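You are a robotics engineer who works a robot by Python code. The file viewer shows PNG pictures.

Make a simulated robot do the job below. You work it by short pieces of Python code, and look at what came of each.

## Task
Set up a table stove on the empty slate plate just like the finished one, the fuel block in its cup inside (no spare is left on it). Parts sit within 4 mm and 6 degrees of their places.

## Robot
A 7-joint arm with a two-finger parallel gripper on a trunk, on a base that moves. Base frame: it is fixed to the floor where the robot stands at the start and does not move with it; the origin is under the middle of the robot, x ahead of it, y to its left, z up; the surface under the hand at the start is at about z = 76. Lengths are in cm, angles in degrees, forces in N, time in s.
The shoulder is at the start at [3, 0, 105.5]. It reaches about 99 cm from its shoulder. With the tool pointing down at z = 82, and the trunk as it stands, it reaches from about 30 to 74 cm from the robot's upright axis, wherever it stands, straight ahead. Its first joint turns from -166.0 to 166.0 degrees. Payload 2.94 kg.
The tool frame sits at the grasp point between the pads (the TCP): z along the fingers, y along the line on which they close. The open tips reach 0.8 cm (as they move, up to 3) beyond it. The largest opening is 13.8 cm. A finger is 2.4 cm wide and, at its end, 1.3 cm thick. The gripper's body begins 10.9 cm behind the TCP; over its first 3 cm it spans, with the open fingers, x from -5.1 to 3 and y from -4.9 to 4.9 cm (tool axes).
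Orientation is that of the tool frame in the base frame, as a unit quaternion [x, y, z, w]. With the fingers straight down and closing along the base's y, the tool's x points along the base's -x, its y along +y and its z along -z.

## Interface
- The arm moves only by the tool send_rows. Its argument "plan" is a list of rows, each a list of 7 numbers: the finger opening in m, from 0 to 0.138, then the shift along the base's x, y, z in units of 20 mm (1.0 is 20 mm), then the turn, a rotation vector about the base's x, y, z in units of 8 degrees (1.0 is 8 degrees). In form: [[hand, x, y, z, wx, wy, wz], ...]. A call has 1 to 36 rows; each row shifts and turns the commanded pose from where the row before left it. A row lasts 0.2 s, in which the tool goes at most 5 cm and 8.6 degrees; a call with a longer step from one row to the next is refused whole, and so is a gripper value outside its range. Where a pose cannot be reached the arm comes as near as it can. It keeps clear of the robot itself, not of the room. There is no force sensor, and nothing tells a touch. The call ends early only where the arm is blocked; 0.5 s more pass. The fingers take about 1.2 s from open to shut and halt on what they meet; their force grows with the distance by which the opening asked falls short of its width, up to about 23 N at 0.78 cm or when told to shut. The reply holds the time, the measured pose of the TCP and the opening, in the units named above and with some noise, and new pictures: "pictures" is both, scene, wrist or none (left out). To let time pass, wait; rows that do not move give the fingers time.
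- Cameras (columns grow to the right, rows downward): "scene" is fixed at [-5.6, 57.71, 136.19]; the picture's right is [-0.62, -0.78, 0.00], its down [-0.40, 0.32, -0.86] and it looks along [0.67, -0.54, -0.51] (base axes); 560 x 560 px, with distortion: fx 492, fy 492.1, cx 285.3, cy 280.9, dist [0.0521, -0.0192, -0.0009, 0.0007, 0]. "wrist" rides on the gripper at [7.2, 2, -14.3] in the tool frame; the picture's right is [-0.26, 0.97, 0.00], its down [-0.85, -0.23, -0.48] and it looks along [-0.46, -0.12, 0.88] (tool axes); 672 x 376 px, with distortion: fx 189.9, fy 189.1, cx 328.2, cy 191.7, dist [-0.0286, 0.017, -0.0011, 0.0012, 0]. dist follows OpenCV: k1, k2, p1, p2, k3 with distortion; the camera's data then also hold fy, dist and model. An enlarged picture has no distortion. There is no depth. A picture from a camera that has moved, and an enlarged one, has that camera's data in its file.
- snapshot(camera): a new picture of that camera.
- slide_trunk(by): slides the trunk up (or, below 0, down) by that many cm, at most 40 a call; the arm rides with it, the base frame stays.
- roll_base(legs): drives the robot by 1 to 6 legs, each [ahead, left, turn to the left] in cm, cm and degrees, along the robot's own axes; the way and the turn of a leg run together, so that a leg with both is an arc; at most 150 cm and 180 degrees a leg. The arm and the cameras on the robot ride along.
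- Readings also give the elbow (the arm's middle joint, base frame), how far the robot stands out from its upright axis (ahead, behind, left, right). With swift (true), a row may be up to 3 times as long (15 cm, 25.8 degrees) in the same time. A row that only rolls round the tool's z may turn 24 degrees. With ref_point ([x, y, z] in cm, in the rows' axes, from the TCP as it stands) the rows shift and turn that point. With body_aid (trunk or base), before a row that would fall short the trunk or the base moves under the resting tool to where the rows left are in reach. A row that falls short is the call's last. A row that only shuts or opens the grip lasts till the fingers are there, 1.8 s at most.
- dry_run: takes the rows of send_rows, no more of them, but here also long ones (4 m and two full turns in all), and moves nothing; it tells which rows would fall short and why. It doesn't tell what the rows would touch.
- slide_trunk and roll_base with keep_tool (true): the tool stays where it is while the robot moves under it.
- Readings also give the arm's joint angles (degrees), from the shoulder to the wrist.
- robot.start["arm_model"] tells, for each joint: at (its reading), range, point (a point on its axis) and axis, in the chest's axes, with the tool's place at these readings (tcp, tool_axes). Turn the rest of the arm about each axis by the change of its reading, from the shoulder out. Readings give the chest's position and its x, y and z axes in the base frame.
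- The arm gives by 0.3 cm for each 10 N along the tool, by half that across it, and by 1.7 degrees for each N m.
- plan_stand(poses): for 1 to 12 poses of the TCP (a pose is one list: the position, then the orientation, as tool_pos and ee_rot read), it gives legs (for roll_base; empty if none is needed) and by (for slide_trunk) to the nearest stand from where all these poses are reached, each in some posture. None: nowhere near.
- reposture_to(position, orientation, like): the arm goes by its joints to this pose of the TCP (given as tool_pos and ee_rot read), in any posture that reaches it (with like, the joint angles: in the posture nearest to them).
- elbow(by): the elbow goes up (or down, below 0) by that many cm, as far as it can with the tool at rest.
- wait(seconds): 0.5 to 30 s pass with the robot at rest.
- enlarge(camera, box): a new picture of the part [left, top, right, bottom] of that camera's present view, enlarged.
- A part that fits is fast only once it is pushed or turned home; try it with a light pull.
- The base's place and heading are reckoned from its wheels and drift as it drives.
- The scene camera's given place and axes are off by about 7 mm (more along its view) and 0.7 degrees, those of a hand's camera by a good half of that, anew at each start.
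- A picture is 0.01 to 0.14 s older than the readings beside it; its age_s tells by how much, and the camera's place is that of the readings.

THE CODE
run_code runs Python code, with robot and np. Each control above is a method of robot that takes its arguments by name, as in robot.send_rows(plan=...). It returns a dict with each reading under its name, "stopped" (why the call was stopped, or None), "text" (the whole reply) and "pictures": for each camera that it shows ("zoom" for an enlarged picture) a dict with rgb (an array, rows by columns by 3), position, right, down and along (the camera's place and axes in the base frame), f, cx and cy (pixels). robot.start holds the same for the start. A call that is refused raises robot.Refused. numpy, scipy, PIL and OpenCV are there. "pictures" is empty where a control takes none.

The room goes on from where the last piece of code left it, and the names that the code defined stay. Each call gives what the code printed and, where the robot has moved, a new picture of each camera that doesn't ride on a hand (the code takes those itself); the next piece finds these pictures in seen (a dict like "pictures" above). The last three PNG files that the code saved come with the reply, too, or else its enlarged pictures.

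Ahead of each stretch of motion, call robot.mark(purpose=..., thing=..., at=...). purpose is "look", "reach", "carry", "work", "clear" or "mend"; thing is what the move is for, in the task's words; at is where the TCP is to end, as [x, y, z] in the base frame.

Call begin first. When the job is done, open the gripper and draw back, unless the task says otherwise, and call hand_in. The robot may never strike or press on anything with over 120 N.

Request:
begin()

```text
The code runs in /workdir/runs/start0.
time: 0.0
tool_pos: [46.83, 9.51, 101.59]
ee_rot: [0.0, 1.0, 0.0, 0.0]
opening: 13.8
joint angles: [-12.7, 12.8, -0.5, 101.0, 0.1, 66.2, 12.2]
elbow: [14.06, 2.49, 139.88]
trunk travel left (down, up): [-27.5, 17.9]
robot x, y, heading: [-0.11, -0.1, -0.1]
stands out: [51.8, 28.3, 28.3, 28.3]
chest position: [0.04, 0.03, 105.5]
chest axes: [[1.0, 0.0, 0.0], [0.0, 1.0, 0.0], [0.0, 0.0, 1.0]]
at 0 s; pictures: scene
```

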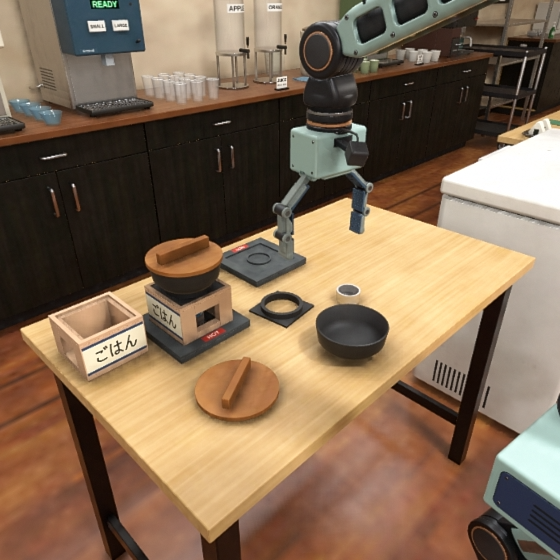

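```python
print(robot.start.keys())
for k,v in robot.start.items():
    if k!='pictures': print(k, v)
from PIL import Image
def save(p,name):
    Image.fromarray(p['rgb']).save(name)
def camdata(p): return {k:v for k,v in p.items() if k!='rgb'}
r=robot.enlarge(camera='scene',box=[130,220,270,360]); zA=r['pictures']['zoom']; save(zA,'a.png'); print(camdata(zA), zA['rgb'].shape)
r=robot.enlarge(camera='scene',box=[210,220,400,410]); zB=r['pictures']['zoom']; save(zB,'b.png')
r=robot.snapshot(camera='wrist'); w0=r['pictures']['wrist']; save(w0,'c.png'); print(camdata(w0))
```

```text
dict_keys(['stopped', 'text', 'time', 'tool_pos', 'ee_rot', 'opening', 'joint angles', 'elbow', 'trunk travel left (down, up)', 'robot x, y, heading', 'stands out', 'chest position', 'chest axes', 'pictures', 'arm_model'])
stopped None
text time: 0.0
tool_pos: [46.83, 9.51, 101.59]
ee_rot: [0.0, 1.0, 0.0, 0.0]
opening: 13.8
joint angles: [-12.7, 12.8, -0.5, 101.0, 0.1, 66.2, 12.2]
elbow: [14.06, 2.49, 139.88]
trunk travel left (down, up): [-27.5, 17.9]
robot x, y, heading: [-0.11, -0.1, -0.1]
stands out: [51.8, 28.3, 28.3, 28.3]
chest position: [0.04, 0.03, 105.5]
chest axes: [[1.0, 0.0, 0.0], [0.0, 1.0, 0.0], [0.0, 0.0, 1.0]]
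time 0.0
tool_pos [46.83, 9.51, 101.59]
ee_rot [0.0, 1.0, 0.0, 0.0]
opening 13.8
joint angles [-12.7, 12.8, -0.5, 101.0, 0.1, 66.2, 12.2]
elbow [14.06, 2.49, 139.88]
trunk travel left (down, up) [-27.5, 17.9]
robot x, y, heading [-0.11, -0.1, -0.1]
stands out [51.8, 28.3, 28.3, 28.3]
chest position [0.04, 0.03, 105.5]
chest axes [[1.0, 0.0, 0.0], [0.0, 1.0, 0.0], [0.0, 0.0, 1.0]]
arm_model {'at': [-12.71, 12.8, -0.51, 101.01, 0.13, 66.18, 12.15], 'range': [[-164.0, 164.0], [-84.0, 118.0], [-147.0, 147.0], [2.0, 147.0], [-164.0, 164.0], [-115.0, 115.0], [-172.0, 172.0]], 'point': [[3.0, 0.0, -14.0], [3.0, 0.0, 0.0], [5.34, 0.53, 10.53], [14.04, 2.46, 34.35], [25.41, 4.92, 32.95], [46.69, 9.5, 23.34], [46.69, 9.5, 16.34]], 'axis': [[0.0, 0.0, -1.0], [-0.22, 0.9755, 0.0], [0.2162, 0.0488, 0.9751], [-0.2115, 0.9774, -0.002], [0.8943, 0.1927, -0.4037], [-0.2106, 0.9776, 0.0001], [0.0001, 0.0001, -1.0]], 'slides': [False, False, False, False, False, False, False], 'tcp': [46.7, 9.51, -3.86], 'tool_axes': [[-1.0, -0.0001, -0.0001], [-0.0001, 1.0, 0.0001], [0.0001, 0.0001, -1.0]]}
{'position': array([ -5.6 ,  57.71, 136.19]), 'right': array([-0.622, -0.783,  0.   ]), 'down': array([-0.3988,  0.3168, -0.8606]), 'along': array([ 0.6738, -0.5353, -0.5093]), 'f': 1970.1, 'cx': 620.1, 'cy': 243.5, 'age_s': 0.097} (560, 560, 3)
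{'position': array([ 39.55,  11.54, 115.82]), 'right': array([2.632e-01, 9.648e-01, 2.000e-04]), 'down': array([ 0.848 , -0.2314,  0.4769]), 'along': array([ 0.4602, -0.1252, -0.879 ]), 'f': 189.9, 'cx': 328.2, 'cy': 191.7, 'fy': 189.1, 'dist': array([-0.0286,  0.017 , -0.0011,  0.0012,  0.    ]), 'model': 'radial', 'age_s': 0.031}
at 0 s; pictures: a.png, b.png, c.png
```

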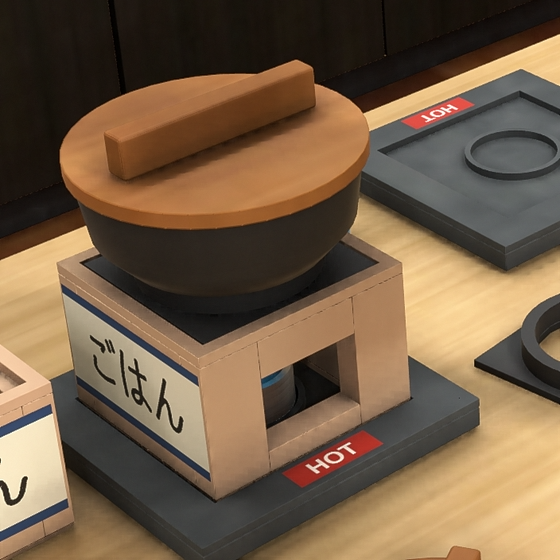

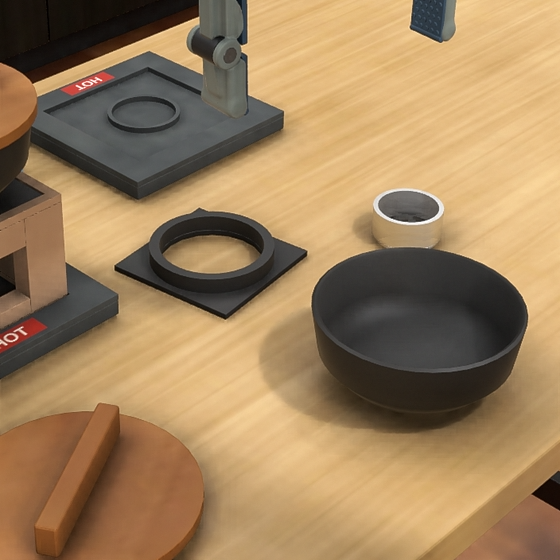

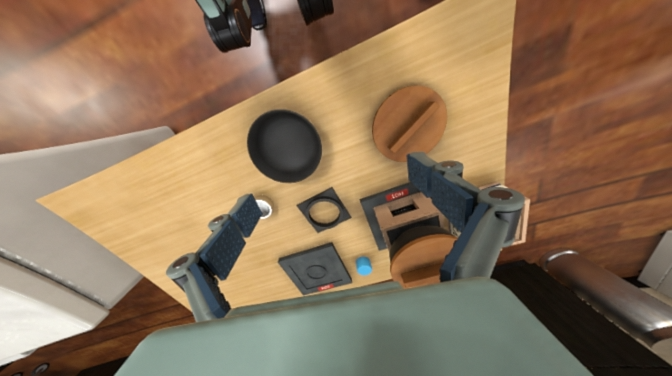

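```python
def zoom(cam,box,name=None):
    r=robot.enlarge(camera=cam,box=box); z=r['pictures']['zoom']
    if name: save(z,name)
    return z
zW1=zoom('wrist',[260,170,400,310],'a.png'); print(camdata(zW1), zW1['rgb'].shape)
zW2=zoom('wrist',[350,170,470,290],'b.png')
zC=zoom('scene',[40,275,160,395],'c.png')
s0=robot.start['pictures']['scene']; print(camdata(s0))
```

```text
{'position': array([ 39.55,  11.54, 115.82]), 'right': array([2.632e-01, 9.648e-01, 2.000e-04]), 'down': array([ 0.848 , -0.2314,  0.4769]), 'along': array([ 0.4602, -0.1252, -0.879 ]), 'f': 503.9, 'cx': 331.6, 'cy': 58.0, 'age_s': 0.031} (378, 672, 3)
{'position': array([ -5.6 ,  57.71, 136.19]), 'right': array([-0.622, -0.783,  0.   ]), 'down': array([-0.3988,  0.3168, -0.8606]), 'along': array([ 0.6738, -0.5353, -0.5093]), 'f': 492.0, 'cx': 285.3, 'cy': 280.9, 'fy': 492.1, 'dist': array([ 0.0521, -0.0192, -0.0009,  0.0007,  0.    ]), 'model': 'radial', 'age_s': 0.097}
at 0 s; pictures: a.png, b.png, c.png
```

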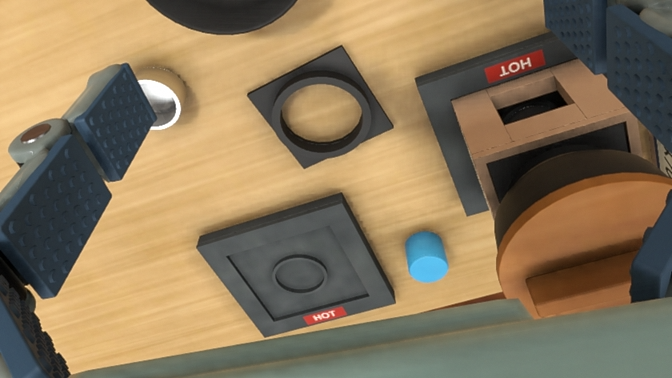

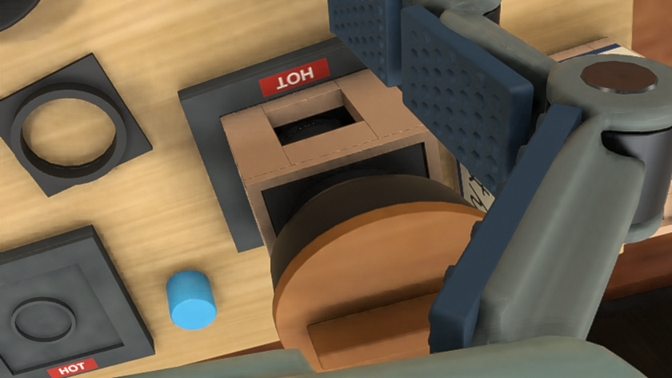

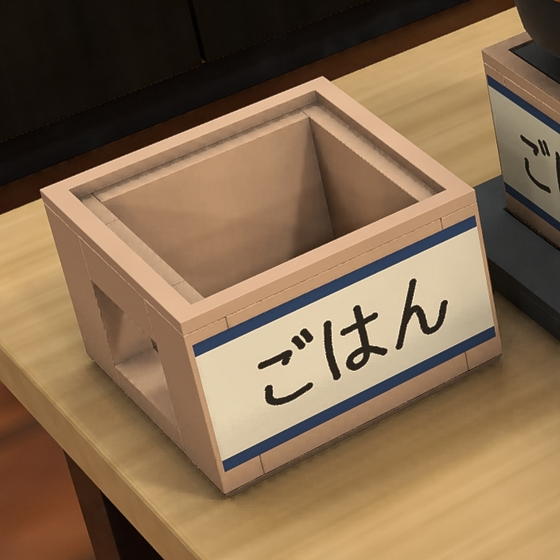

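```python
zD=zoom('scene',[140,270,254,384],'a.png')
zE=zoom('scene',[215,220,315,320],'b.png')
zF=zoom('scene',[240,260,334,354],'c.png')
for z in (zD,zE,zF): print(z['f'],z['cx'],z['cy'])
```

```text
2421.5 712.9 53.4
2756.9 393.5 340.8
2931.5 269.8 124.5
at 0 s; pictures: a.png, b.png, c.png
```

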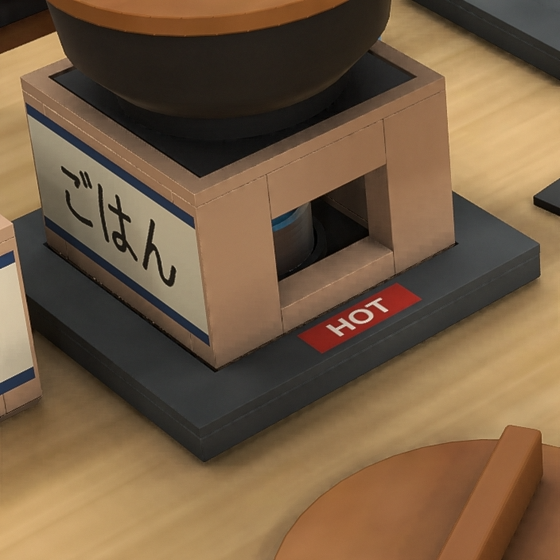

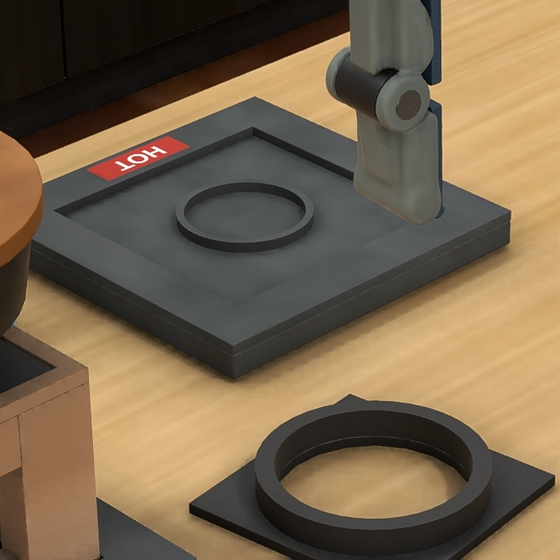

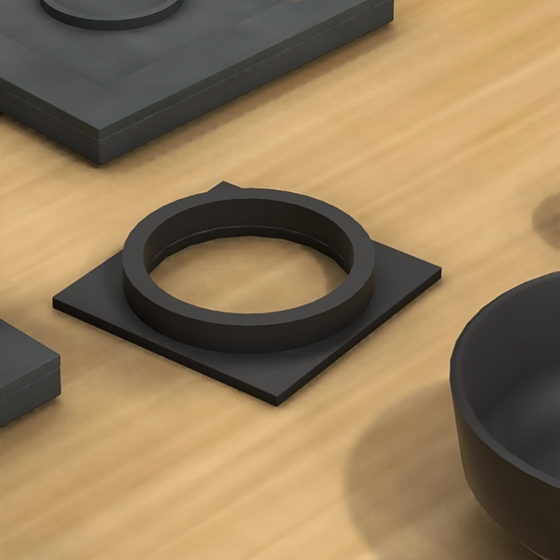

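```python
zG=zoom('scene',[305,272,399,366],'a.png')
zH=zoom('scene',[188,340,288,440],'b.png')
zI=zoom('scene',[137,222,231,316],'c.png')
for z in (zG,zH,zI): print(z['f'],z['cx'],z['cy'])
```

```text
2934.0 -116.5 53.2
2761.3 545.0 -330.0
2934.0 882.1 350.7
at 0 s; pictures: a.png, b.png, c.png
```

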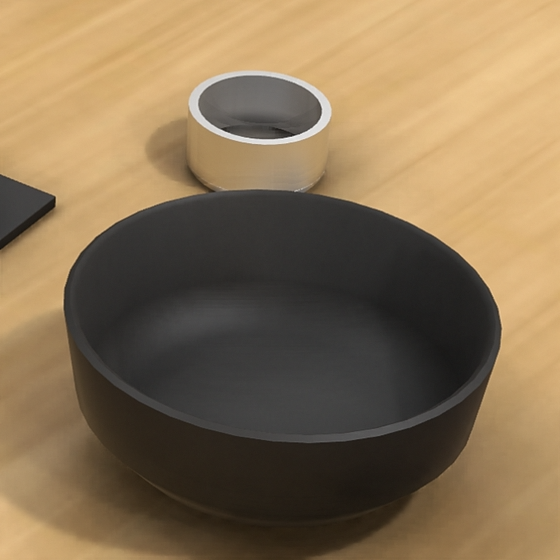

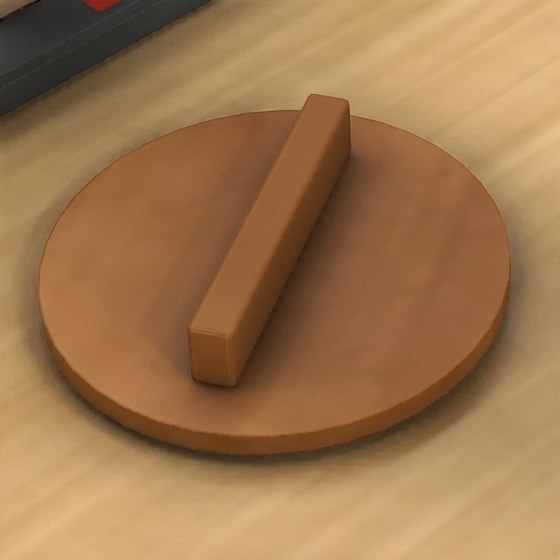

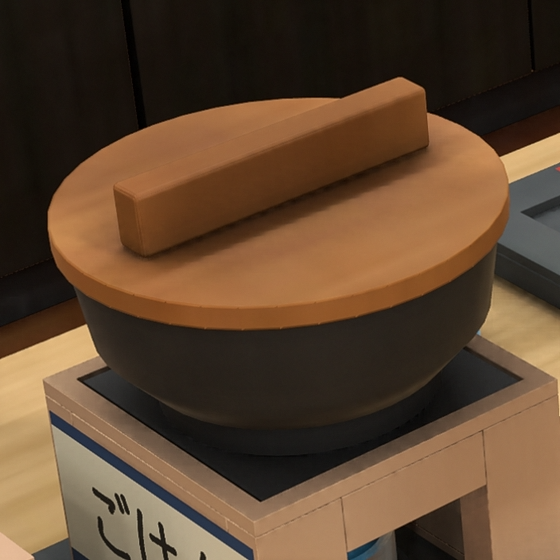

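```python
import cv2
np.set_printoptions(precision=2,suppress=True,linewidth=160)
def axes(p):
    R=np.array([p['right'],p['down'],p['along']],float).T
    U,S,Vt=np.linalg.svd(R); return U@Vt
def ray(p,u,v):
    fy=p.get('fy',p['f'])
    if p.get('dist') is not None:
        K=np.array([[p['f'],0,p['cx']],[0,fy,p['cy']],[0,0,1]])
        x,y=cv2.undistortPointsIter(np.array([[[u,v]]],float),K,np.array(p['dist'],float),None,None,(3,50,1e-9))[0,0]
    else: x,y=(u-p['cx'])/p['f'],(v-p['cy'])/fy
    d=axes(p)@np.array([x,y,1.]); return np.array(p['position'],float),d/np.linalg.norm(d)
def onz(p,u,v,z):
    o,d=ray(p,u,v); return o+d*(z-o[2])/d[2]
def proj(p,X):
    X=np.atleast_2d(X).astype(float); c=(X-np.array(p['position']))@axes(p)
    fy=p.get('fy',p['f'])
    K=np.array([[p['f'],0,p['cx']],[0,fy,p['cy']],[0,0,1]])
    d=np.array(p['dist'],float) if p.get('dist') is not None else np.zeros(5)
    return cv2.projectPoints(c,np.zeros(3),np.zeros(3),K,d)[0][:,0]
def tri(obs):
    A=np.zeros((3,3));b=np.zeros(3);rs=[ray(*o) for o in obs]
    for o,d in rs:
        M=np.eye(3)-np.outer(d,d);A+=M;b+=M@o
    X=np.linalg.solve(A,b); return X,[np.linalg.norm(np.cross(X-o,d)) for o,d in rs]
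print('trivet corners')
for a,b in [((53,297),(392,125)),((277,398),(342,45)),((441,266),(248,94)),((223,181),(305,167))]:
    print(tri([(zF,*a),(zW1,*b)]), onz(zF,*a,76.4), onz(zW1,*b,76.4))
print('slate corners')
for a,b in [((234,346),(343,201)),((511,211),(197,246)),((254,97),(265,337))]:
    print(tri([(zE,*a),(zW1,*b)]), onz(zE,*a,77.6), onz(zW1,*b,77.6))
print('fin slate', tri([(zD,540,243),(zW1,416,86)]))
print('fin body', tri([(zD,444,77),(zW1,473,160)]))
print('fuel', onz(zW1,428,267,78.5),onz(zW1,424,248,76))
```

```text
trivet corners
(array([67.81,  9.54, 77.39]), [np.float64(0.20632037583344043), np.float64(0.20632037583342888)]) [68.76  8.73 76.4 ] [68.77  9.59 76.4 ]
(array([58.43,  7.01, 77.16]), [np.float64(0.40576045239974634), np.float64(0.40576045239977715)]) [58.8   6.23 76.4 ] [59.17  7.14 76.4 ]
(array([60.81, -2.44, 77.43]), [np.float64(0.4746664540124359), np.float64(0.47466645401243296)]) [61.51 -3.7  76.4 ] [61.81 -2.54 76.4 ]
(array([70.06,  0.29, 77.72]), [np.float64(0.3754776960410512), np.float64(0.3754776960410473)]) [71.26 -1.03 76.4 ] [71.54  0.04 76.4 ]
slate corners
(array([73.9 ,  3.13, 79.25]), [np.float64(0.32284590520856277), np.float64(0.3228459052085851)]) [75.71  1.59 77.6 ] [75.87  2.85 77.6 ]
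(array([ 75.71, -12.97,  79.4 ]), [np.float64(0.46678161713975586), np.float64(0.4667816171397546)]) [ 77.65 -15.23  77.6 ] [ 78.05 -14.04  77.6 ]
(array([ 91.55, -10.77,  79.71]), [np.float64(0.32006367478018605), np.float64(0.3200636747802152)]) [ 94.56 -13.12  77.6 ] [ 95.17 -12.13  77.6 ]
fin slate (array([63.26, 12.42, 78.7 ]), [np.float64(0.2851510083386872), np.float64(0.28515100833870044)])
fin body (array([65.47, 15.09, 86.7 ]), [np.float64(0.26894781673774787), np.float64(0.26894781673774354)])
fuel [86.79  9.53 78.5 ] [86.72  9.51 76.  ]
at 0 s; pictures: none, as the robot has not moved
```

```python
print('table')
for uv in [(210,533),(537,259),(21,329),(345,197)]: print(onz(s0,*uv,76))
for uv in [(37,201),(507,150),(515,0),(440,0)]: print('w',onz(w0,*uv,76))
print('body bottom', onz(zC,225,497,76), onz(zC,502,357,76), onz(zC,88,358,76))
for z in (83,83.5,84):
    print('body top',z,[onz(zC,*uv,z) for uv in [(41,188),(322,77),(474,189),(183,327)]])
print('fin body top',[onz(zD,*uv,85.2) for uv in [(21,77),(196,197),(444,77)]])
print('fin slate top',[onz(zD,*uv,77.6) for uv in [(201,432),(540,243)]])
zT=zoom('wrist',[170,0,370,112],'a.png')
zU=zoom('wrist',[420,160,540,260],'b.png')
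zV=zoom('scene',[400,380,560,560],'c.png')
print(robot.plan_stand(poses=[[86,9.5,78,0,1,0,0],[84,-4,78,0,1,0,0],[84,-4,100,0,1,0,0],[70,40,82,0,1,0,0],[42,29,78,0,1,0,0],[44,0,80,0,1,0,0]]))
```

```text
table
[30.45 41.39 76.  ]
[ 42.53 -62.81  76.  ]
[92.45 48.66 76.  ]
[104.89 -55.68  76.  ]
w [ 44.51 -62.55  76.  ]
w [60.67 45.58 76.  ]
w [35.68 42.12 76.  ]
w [32.36 31.35 76.  ]
body bottom [68.25 43.66 76.  ] [69.54 31.72 76.  ] [80.1  45.12 76.  ]
body top 83 [array([82.5 , 44.65, 83.  ]), array([83.71, 32.48, 83.  ]), array([71.52, 30.95, 83.  ]), array([69.81, 43.25, 83.  ])]
body top 83.5 [array([81.67, 44.77, 83.5 ]), array([82.87, 32.72, 83.5 ]), array([70.8, 31.2, 83.5]), array([69.1 , 43.38, 83.5 ])]
body top 84 [array([80.84, 44.9 , 84.  ]), array([82.03, 32.95, 84.  ]), array([70.07, 31.45, 84.  ]), array([68.39, 43.52, 84.  ])]
fin body top [array([77.89, 27.33, 85.2 ]), array([65.65, 25.92, 85.2 ]), array([67.19, 13.85, 85.2 ])]
fin slate top [array([62.01, 28.57, 77.6 ]), array([64.2 , 11.53, 77.6 ])]
{'stopped': None, 'text': 'legs: None\nby: None', 'legs': None, 'by': None, 'pictures': {}}
at 0 s; pictures: scene, a.png, b.png, c.png
```

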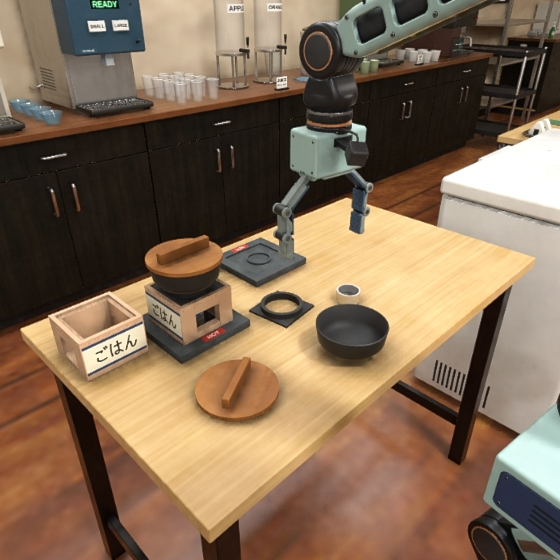

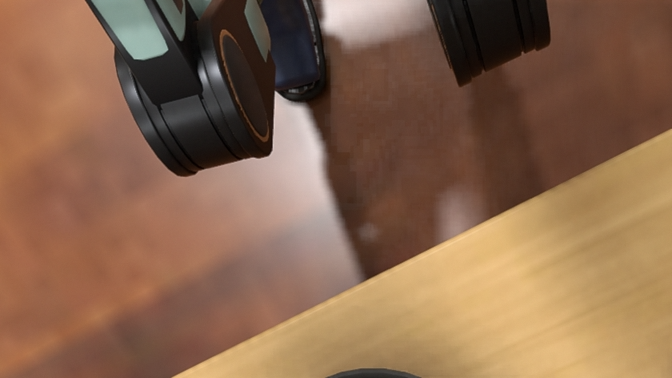

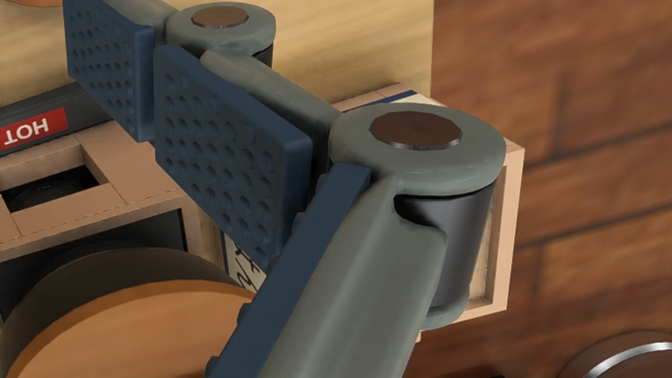

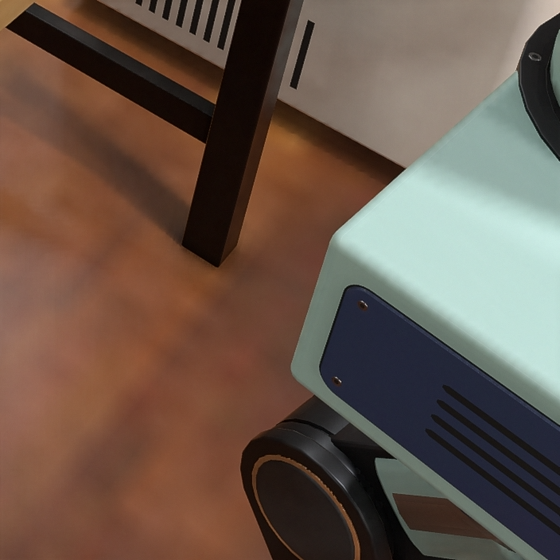

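```python
q=[0,1,0,0]
for name,ps in dict(slate=[[84,-4,79]],slatehi=[[84,-4,79],[84,-4,100]],fuel=[[86.5,9.5,79]],body=[[75,38,82]],far=[[84,-4,79],[84,-4,100],[86.5,9.5,79],[75,38,82]],
   far2=[[84,-4,79],[84,-4,100],[86.5,9.5,79],[75,38,82],[55,-8,79],[65,3,79]],far3=[[84,-4,79],[84,-4,100],[86.5,9.5,79],[75,38,82],[55,-8,79],[65,3,79],[51,0,81]],far4=[[84,-4,79],[84,-4,100],[86.5,9.5,79],[75,38,82],[55,-8,79],[65,3,79],[51,0,81],[44,29,80]]).items():
    print(name, robot.plan_stand(poses=[p+q for p in ps])['text'].replace('\n',' | '))
print('pot', [onz(zG,*uv,82) for uv in [(65,300),(501,335),(270,190),(300,442)]])
print('cup', [onz(zG,*uv,79) for uv in [(188,105),(332,110),(257,70),(262,145)]])
print('lid', [onz(zH,*uv,77.6) for uv in [(39,285),(511,260),(290,110),(260,436)]])
print('lid handle', [onz(zH,*uv,79.6) for uv in [(189,329),(232,333),(310,94),(349,99)]])
print('fin handle', [onz(zI,*uv,96) for uv in [(113,184),(133,198),(400,77),(425,90)]])
```

```text
slate legs: [[22.5, 0.0, 0.0]] | by: 0.0
slatehi legs: [[22.5, 0.0, 0.0]] | by: 0.0
fuel legs: [[22.5, 0.0, 0.0]] | by: 0.0
body legs: [[22.5, 0.0, 0.0]] | by: 0.0
far legs: [[22.5, 0.0, 0.0]] | by: 0.0
far2 legs: [[22.5, 0.0, 0.0]] | by: 0.0
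far3 legs: [[22.5, -7.5, 0.0]] | by: 0.0
far4 legs: [[22.5, -7.5, 0.0]] | by: 0.0
pot [array([50.46,  5.81, 82.  ]), array([40.59, -3.59, 82.  ]), array([50.94, -3.8 , 82.  ]), array([40.71,  5.16, 82.  ])]
cup [array([60.07, -8.91, 79.  ]), array([ 56.49, -12.84,  79.  ]), array([ 60.28, -12.71,  79.  ]), array([56.38, -9.1 , 79.  ])]
lid [array([52.82, 30.86, 77.6 ]), array([44.8, 19. , 77.6]), array([54.92, 20.32, 77.6 ]), array([43.54, 29.  , 77.6 ])]
lid handle [array([46.57, 29.3 , 79.6 ]), array([45.67, 28.43, 79.6 ]), array([53.11, 20.66, 79.6 ]), array([52.14, 19.82, 79.6 ])]
fin handle [array([69.43, 27.33, 96.  ]), array([68.24, 27.27, 96.  ]), array([70.58, 16.85, 96.  ]), array([69.25, 16.72, 96.  ])]
at 0 s; pictures: scene
```

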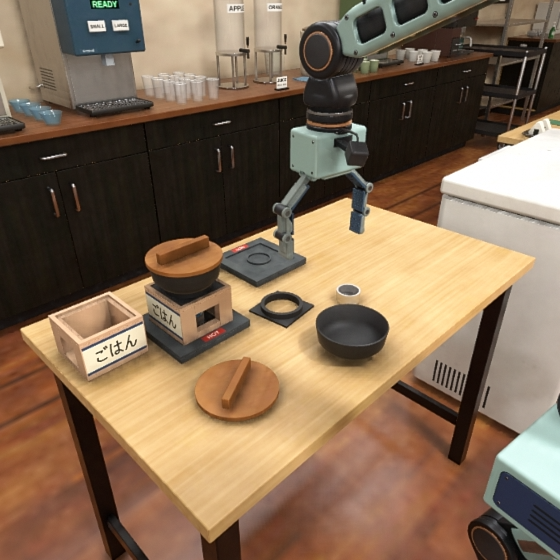

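```python
from scipy.spatial.transform import Rotation as Rot
R0=Rot.from_quat([0,1,0,0])
def Ryaw(a): return Rot.from_euler('z',a,degrees=True)*R0
state=dict(robot.start)
def dry(pts,shift=(0,0,0)):
    p=np.array(state['tool_pos']);R=Rot.from_quat(state['ee_rot']);rows=[]
    for P,a in pts:
        P=np.array(P,float)-shift; Rn=Ryaw(a) if np.isscalar(a) else a
        rows.append([0.1,*((P-p)/2),*((Rn*R.inv()).as_rotvec(degrees=True)/8)]);p=P;R=Rn
    r=robot.dry_run(plan=[[float(x) for x in row] for row in rows]); print(r['text']); return r
sh=np.array([18,1,0])
dry([((58,-11,90),0),((58,-11,79.5),0),((58,-11,88),0),((84.5,-5,88),7),((84.5,-5,81),7),((84.5,-5,88),7),((86.5,9.5,88),7),((86.5,9.5,80),7),((86.5,9.5,88),7),((75,30,102),50),((75,38,100),97),((75,38,82),97),((75,38,104),97),((84.5,-5,104),7),((84.5,-5,83),7),((84.5,-5,100),7)],sh)
dry([((45.6,-5.8,95),0),((45.6,-5.8,81),0),((45.6,-5.8,95),0),((45.6,1,81),0),((45.6,7.8,81),0),((49,25,80),-50),((49,25,99),-50),((84.5,-5,101),-83),((84.5,-5,106),-83)],sh)
```

```text
every row is in reach
would fall short: row 2, 3, 4, 5, 6 (row 2: joint 4 at its end (1 is at the shoulder); short by 5.4 cm and 0.0 degrees; another posture of the arm reaches the last pose; with body_aid the robot looks for a place from which the rows are in reach)
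at 0 s; pictures: scene
```

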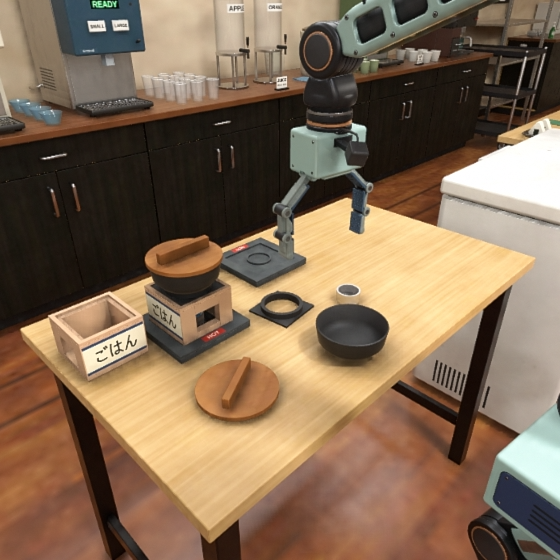

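```python
robot.mark(purpose='reach',thing='fuel cup',at=[58,-11,80])
r=robot.roll_base(legs=[[18,3,0]]); state=r; print(r['text'])
s1=r['pictures']['scene']
w1=robot.snapshot(camera='wrist')['pictures']['wrist']; save(w1,'c.png'); print(camdata(w1))
```

```text
time: 1.7
tool_pos: [64.48, 12.8, 101.57]
ee_rot: [-0.001, 1.0, 0.0, 0.0]
opening: 13.8
joint angles: [-12.7, 12.8, -0.5, 101.0, 0.1, 66.2, 12.1]
elbow: [31.84, 5.56, 139.85]
trunk travel left (down, up): [-27.5, 17.9]
robot x, y, heading: [18.16, 3.21, -0.0]
stands out: [51.8, 28.3, 28.3, 28.3]
chest position: [17.79, 3.18, 105.55]
chest axes: [[1.0, 0.0033, -0.0002], [-0.0033, 1.0, 0.0], [0.0002, 0.0, 1.0]]
{'position': array([ 57.33,  14.62, 115.91]), 'right': array([0.26, 0.97, 0.  ]), 'down': array([ 0.85, -0.23,  0.47]), 'along': array([ 0.46, -0.12, -0.88]), 'f': 189.9, 'cx': 328.2, 'cy': 191.7, 'fy': 189.1, 'dist': array([-0.03,  0.02, -0.  ,  0.  ,  0.  ]), 'model': 'radial', 'age_s': 0.021}
at 2 s; pictures: scene, c.png
```

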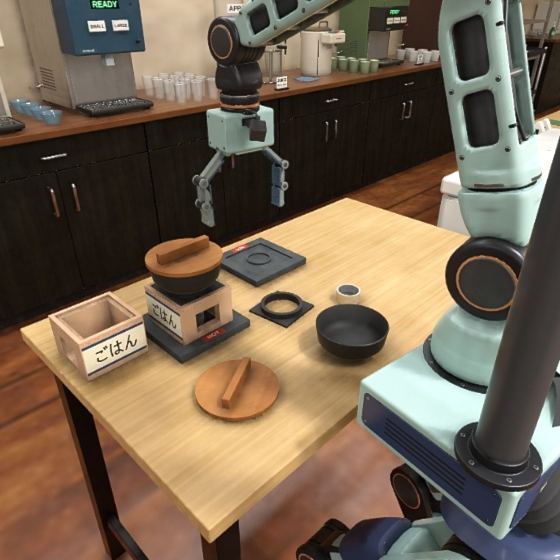

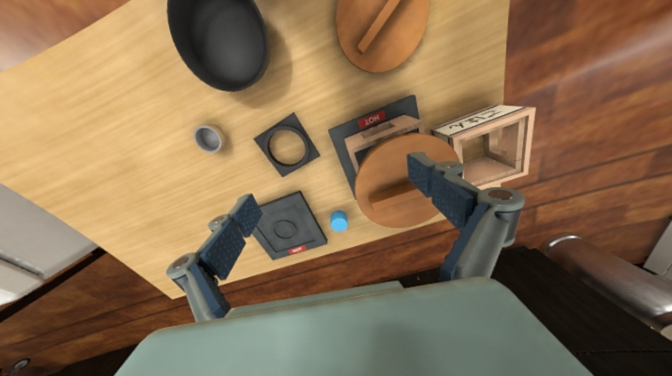

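```python
def mosaic(cam,box,scale=5):
    base=robot.snapshot(camera=cam); b=base['pictures'][cam]
    H,W=b['rgb'].shape[:2]
    tw,th=(W/scale,H/scale)
    l,t,r_,bt=box
    f=b['f']*scale
    # undistorted extents
    pts=np.array([[l,t],[r_,t],[l,bt],[r_,bt]],float)
    K=np.array([[b['f'],0,b['cx']],[0,b.get('fy',b['f']),b['cy']],[0,0,1]])
    n=cv2.undistortPoints(pts[:,None],K,np.array(b['dist'],float))[:,0]
    x0,y0=n.min(0);x1,y1=n.max(0)
    OW,OH=int((x1-x0)*f),int((y1-y0)*f); cx,cy=-x0*f,-y0*f
    acc=np.zeros((OH,OW,3));wt=np.zeros((OH,OW))
    nx=max(1,int(np.ceil((r_-l-tw)/(tw*0.85)))+1);ny=max(1,int(np.ceil((bt-t-th)/(th*0.85)))+1)
    for xx in np.linspace(l,max(l,r_-tw),nx):
        for yy in np.linspace(t,max(t,bt-th),ny):
            z=robot.enlarge(camera=cam,box=[int(xx),int(yy),int(min(W,xx+tw)),int(min(H,yy+th))])['pictures']['zoom']
            s=f/z['f'];M=np.array([[s,0,cx-s*z['cx']],[0,s,cy-s*z['cy']]])
            h,w=z['rgb'].shape[:2]
            wi=np.minimum.outer(np.minimum(np.arange(h),np.arange(h)[::-1]),np.minimum(np.arange(w),np.arange(w)[::-1])).astype(np.float32)
            wi=np.clip(wi-1,0,15)
            a=cv2.warpAffine(z['rgb'].astype(np.float32),M,(OW,OH));ww=cv2.warpAffine(wi,M,(OW,OH))
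            acc+=a*ww[...,None];wt+=ww
    out=(acc/np.maximum(wt,1e-6)[...,None]).clip(0,255).astype(np.uint8)
    return dict(rgb=out,position=np.array(b['position']),right=b['right'],down=b['down'],along=b['along'],f=f,cx=cx,cy=cy,cam=cam,tool_pos=base.get('tool_pos'),ee_rot=base.get('ee_rot'))
import time
t=time.time()
M1=mosaic('wrist',[150,0,550,280],5); print(M1['rgb'].shape,time.time()-t, M1['tool_pos'],M1['ee_rot'],M1['position'])
S1=mosaic('scene',[40,225,400,430],5); print(S1['rgb'].shape,time.time()-t)
save(M1,'a.png');save(S1,'b.png')
print([np.round(M1[k],5).tolist() for k in ('position','right','down','along')])
```

```text
(1405, 2013, 3) 29.549788236618042 None None [ 57.33  14.62 115.91]
(1018, 1784, 3) 43.32926559448242
[[57.33, 14.62, 115.91], [0.2588, 0.966, 0.0002], [0.8501, -0.2279, 0.4747], [0.4585, -0.1227, -0.8802]]
at 2 s; pictures: b.png
```

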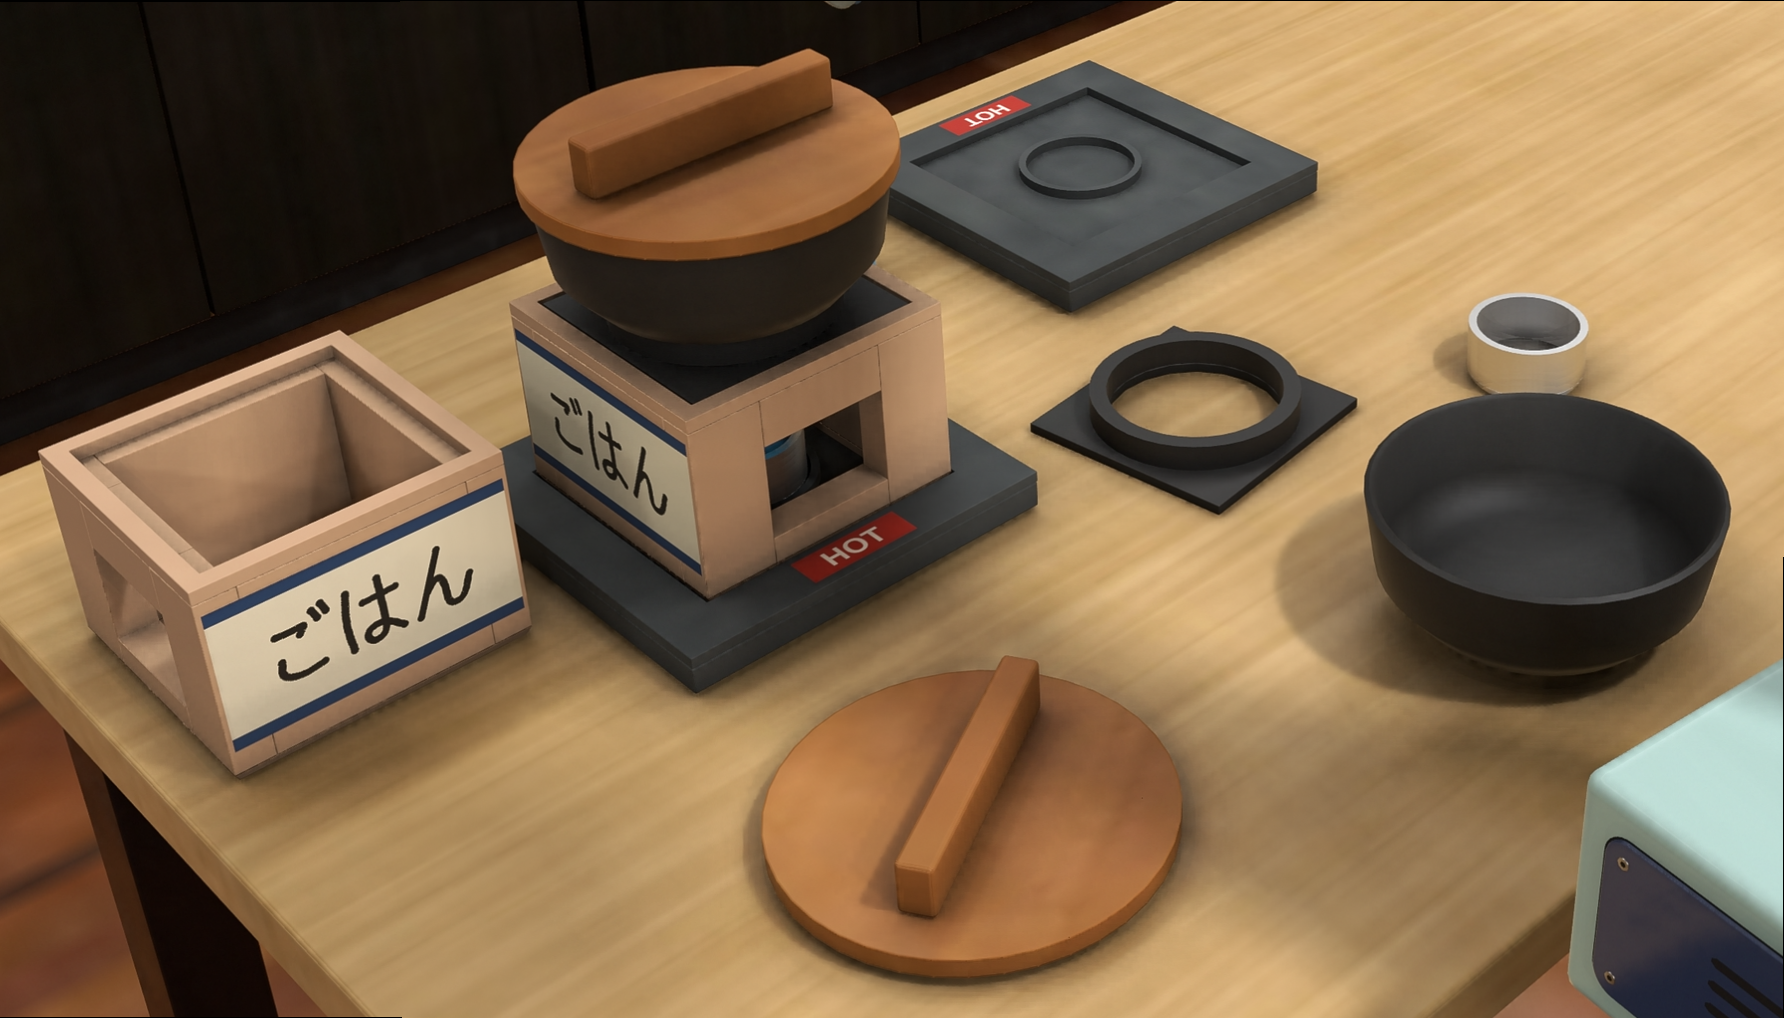

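View /workdir/runs/start0/a.png

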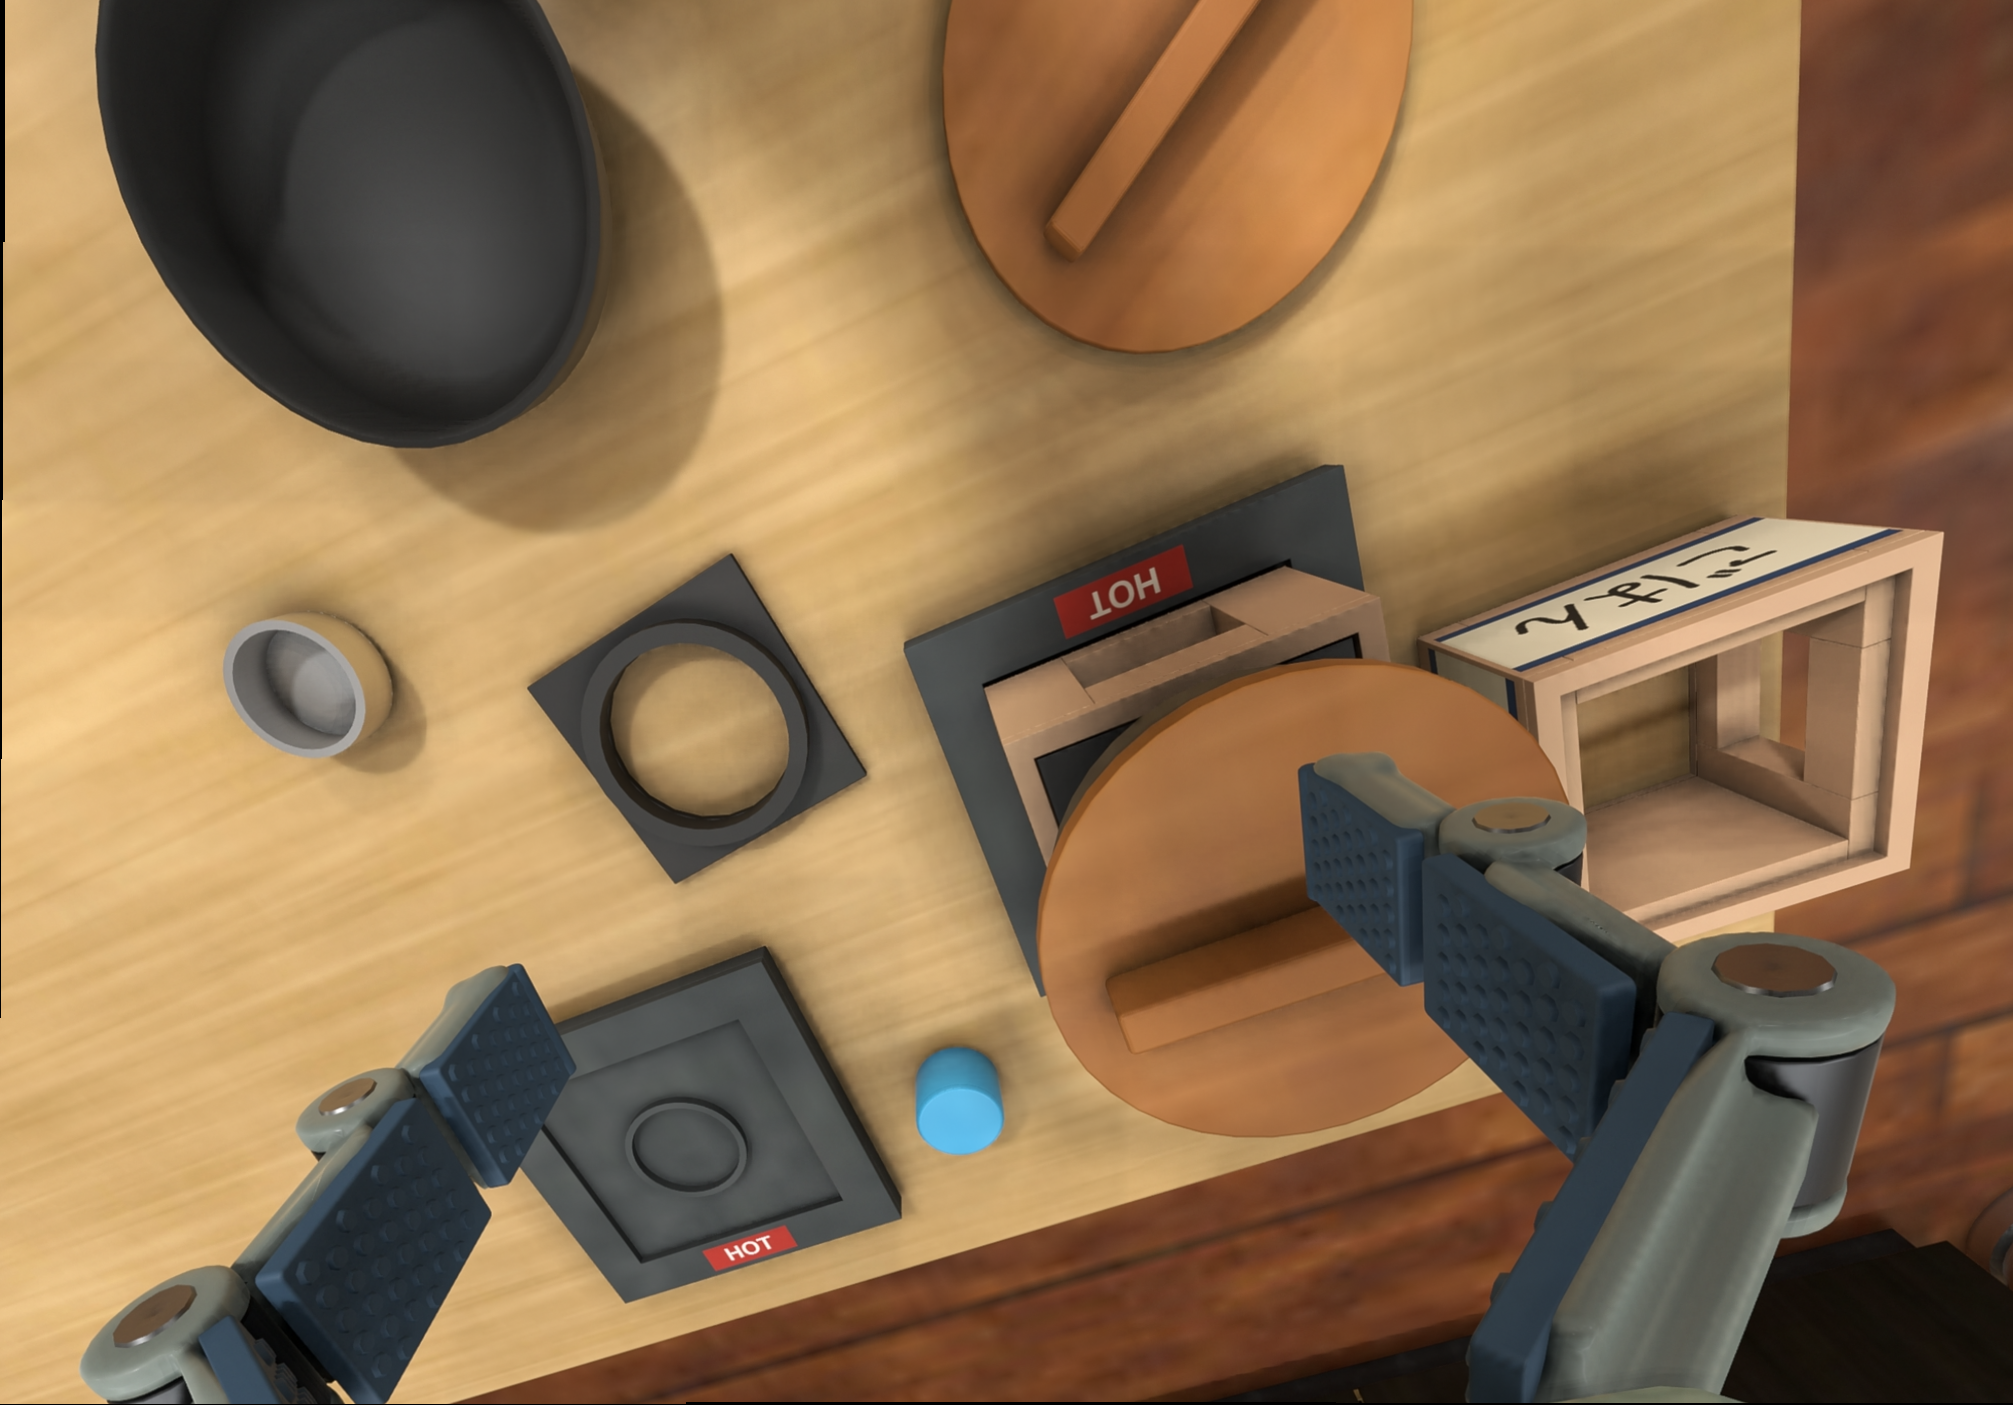

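```python
b=robot.snapshot(camera='wrist'); print(b['text']); print(b.keys()); print([np.round(b['pictures']['wrist'][k],5).tolist() for k in ('position','right','down','along')])
print(state['tool_pos'],state['ee_rot'])
for p,s in ((w0,robot.start),(w1,state)):
    Rt=Rot.from_quat(s['ee_rot']); print(Rt.inv().apply(np.array(p['position'])-s['tool_pos']), np.round(Rt.inv().as_matrix()@axes(p),4).T.tolist())
```

```text
taken
dict_keys(['stopped', 'text', 'taken', 'pictures'])
[[57.33, 14.62, 115.91], [0.2588, 0.966, 0.0002], [0.8501, -0.2279, 0.4747], [0.4585, -0.1227, -0.8802]]
[64.48, 12.8, 101.57] [-0.001, 1.0, 0.0, 0.0]
[  7.28   2.03 -14.23] [[-0.2631, 0.9648, -0.0003], [-0.848, -0.2314, -0.4769], [-0.4601, -0.1253, 0.879]]
[  7.15   1.83 -14.34] [[-0.2607, 0.9654, -0.0002], [-0.8497, -0.2296, -0.4747], [-0.4583, -0.1236, 0.8802]]
at 2 s; pictures: none, as the robot has not moved
```

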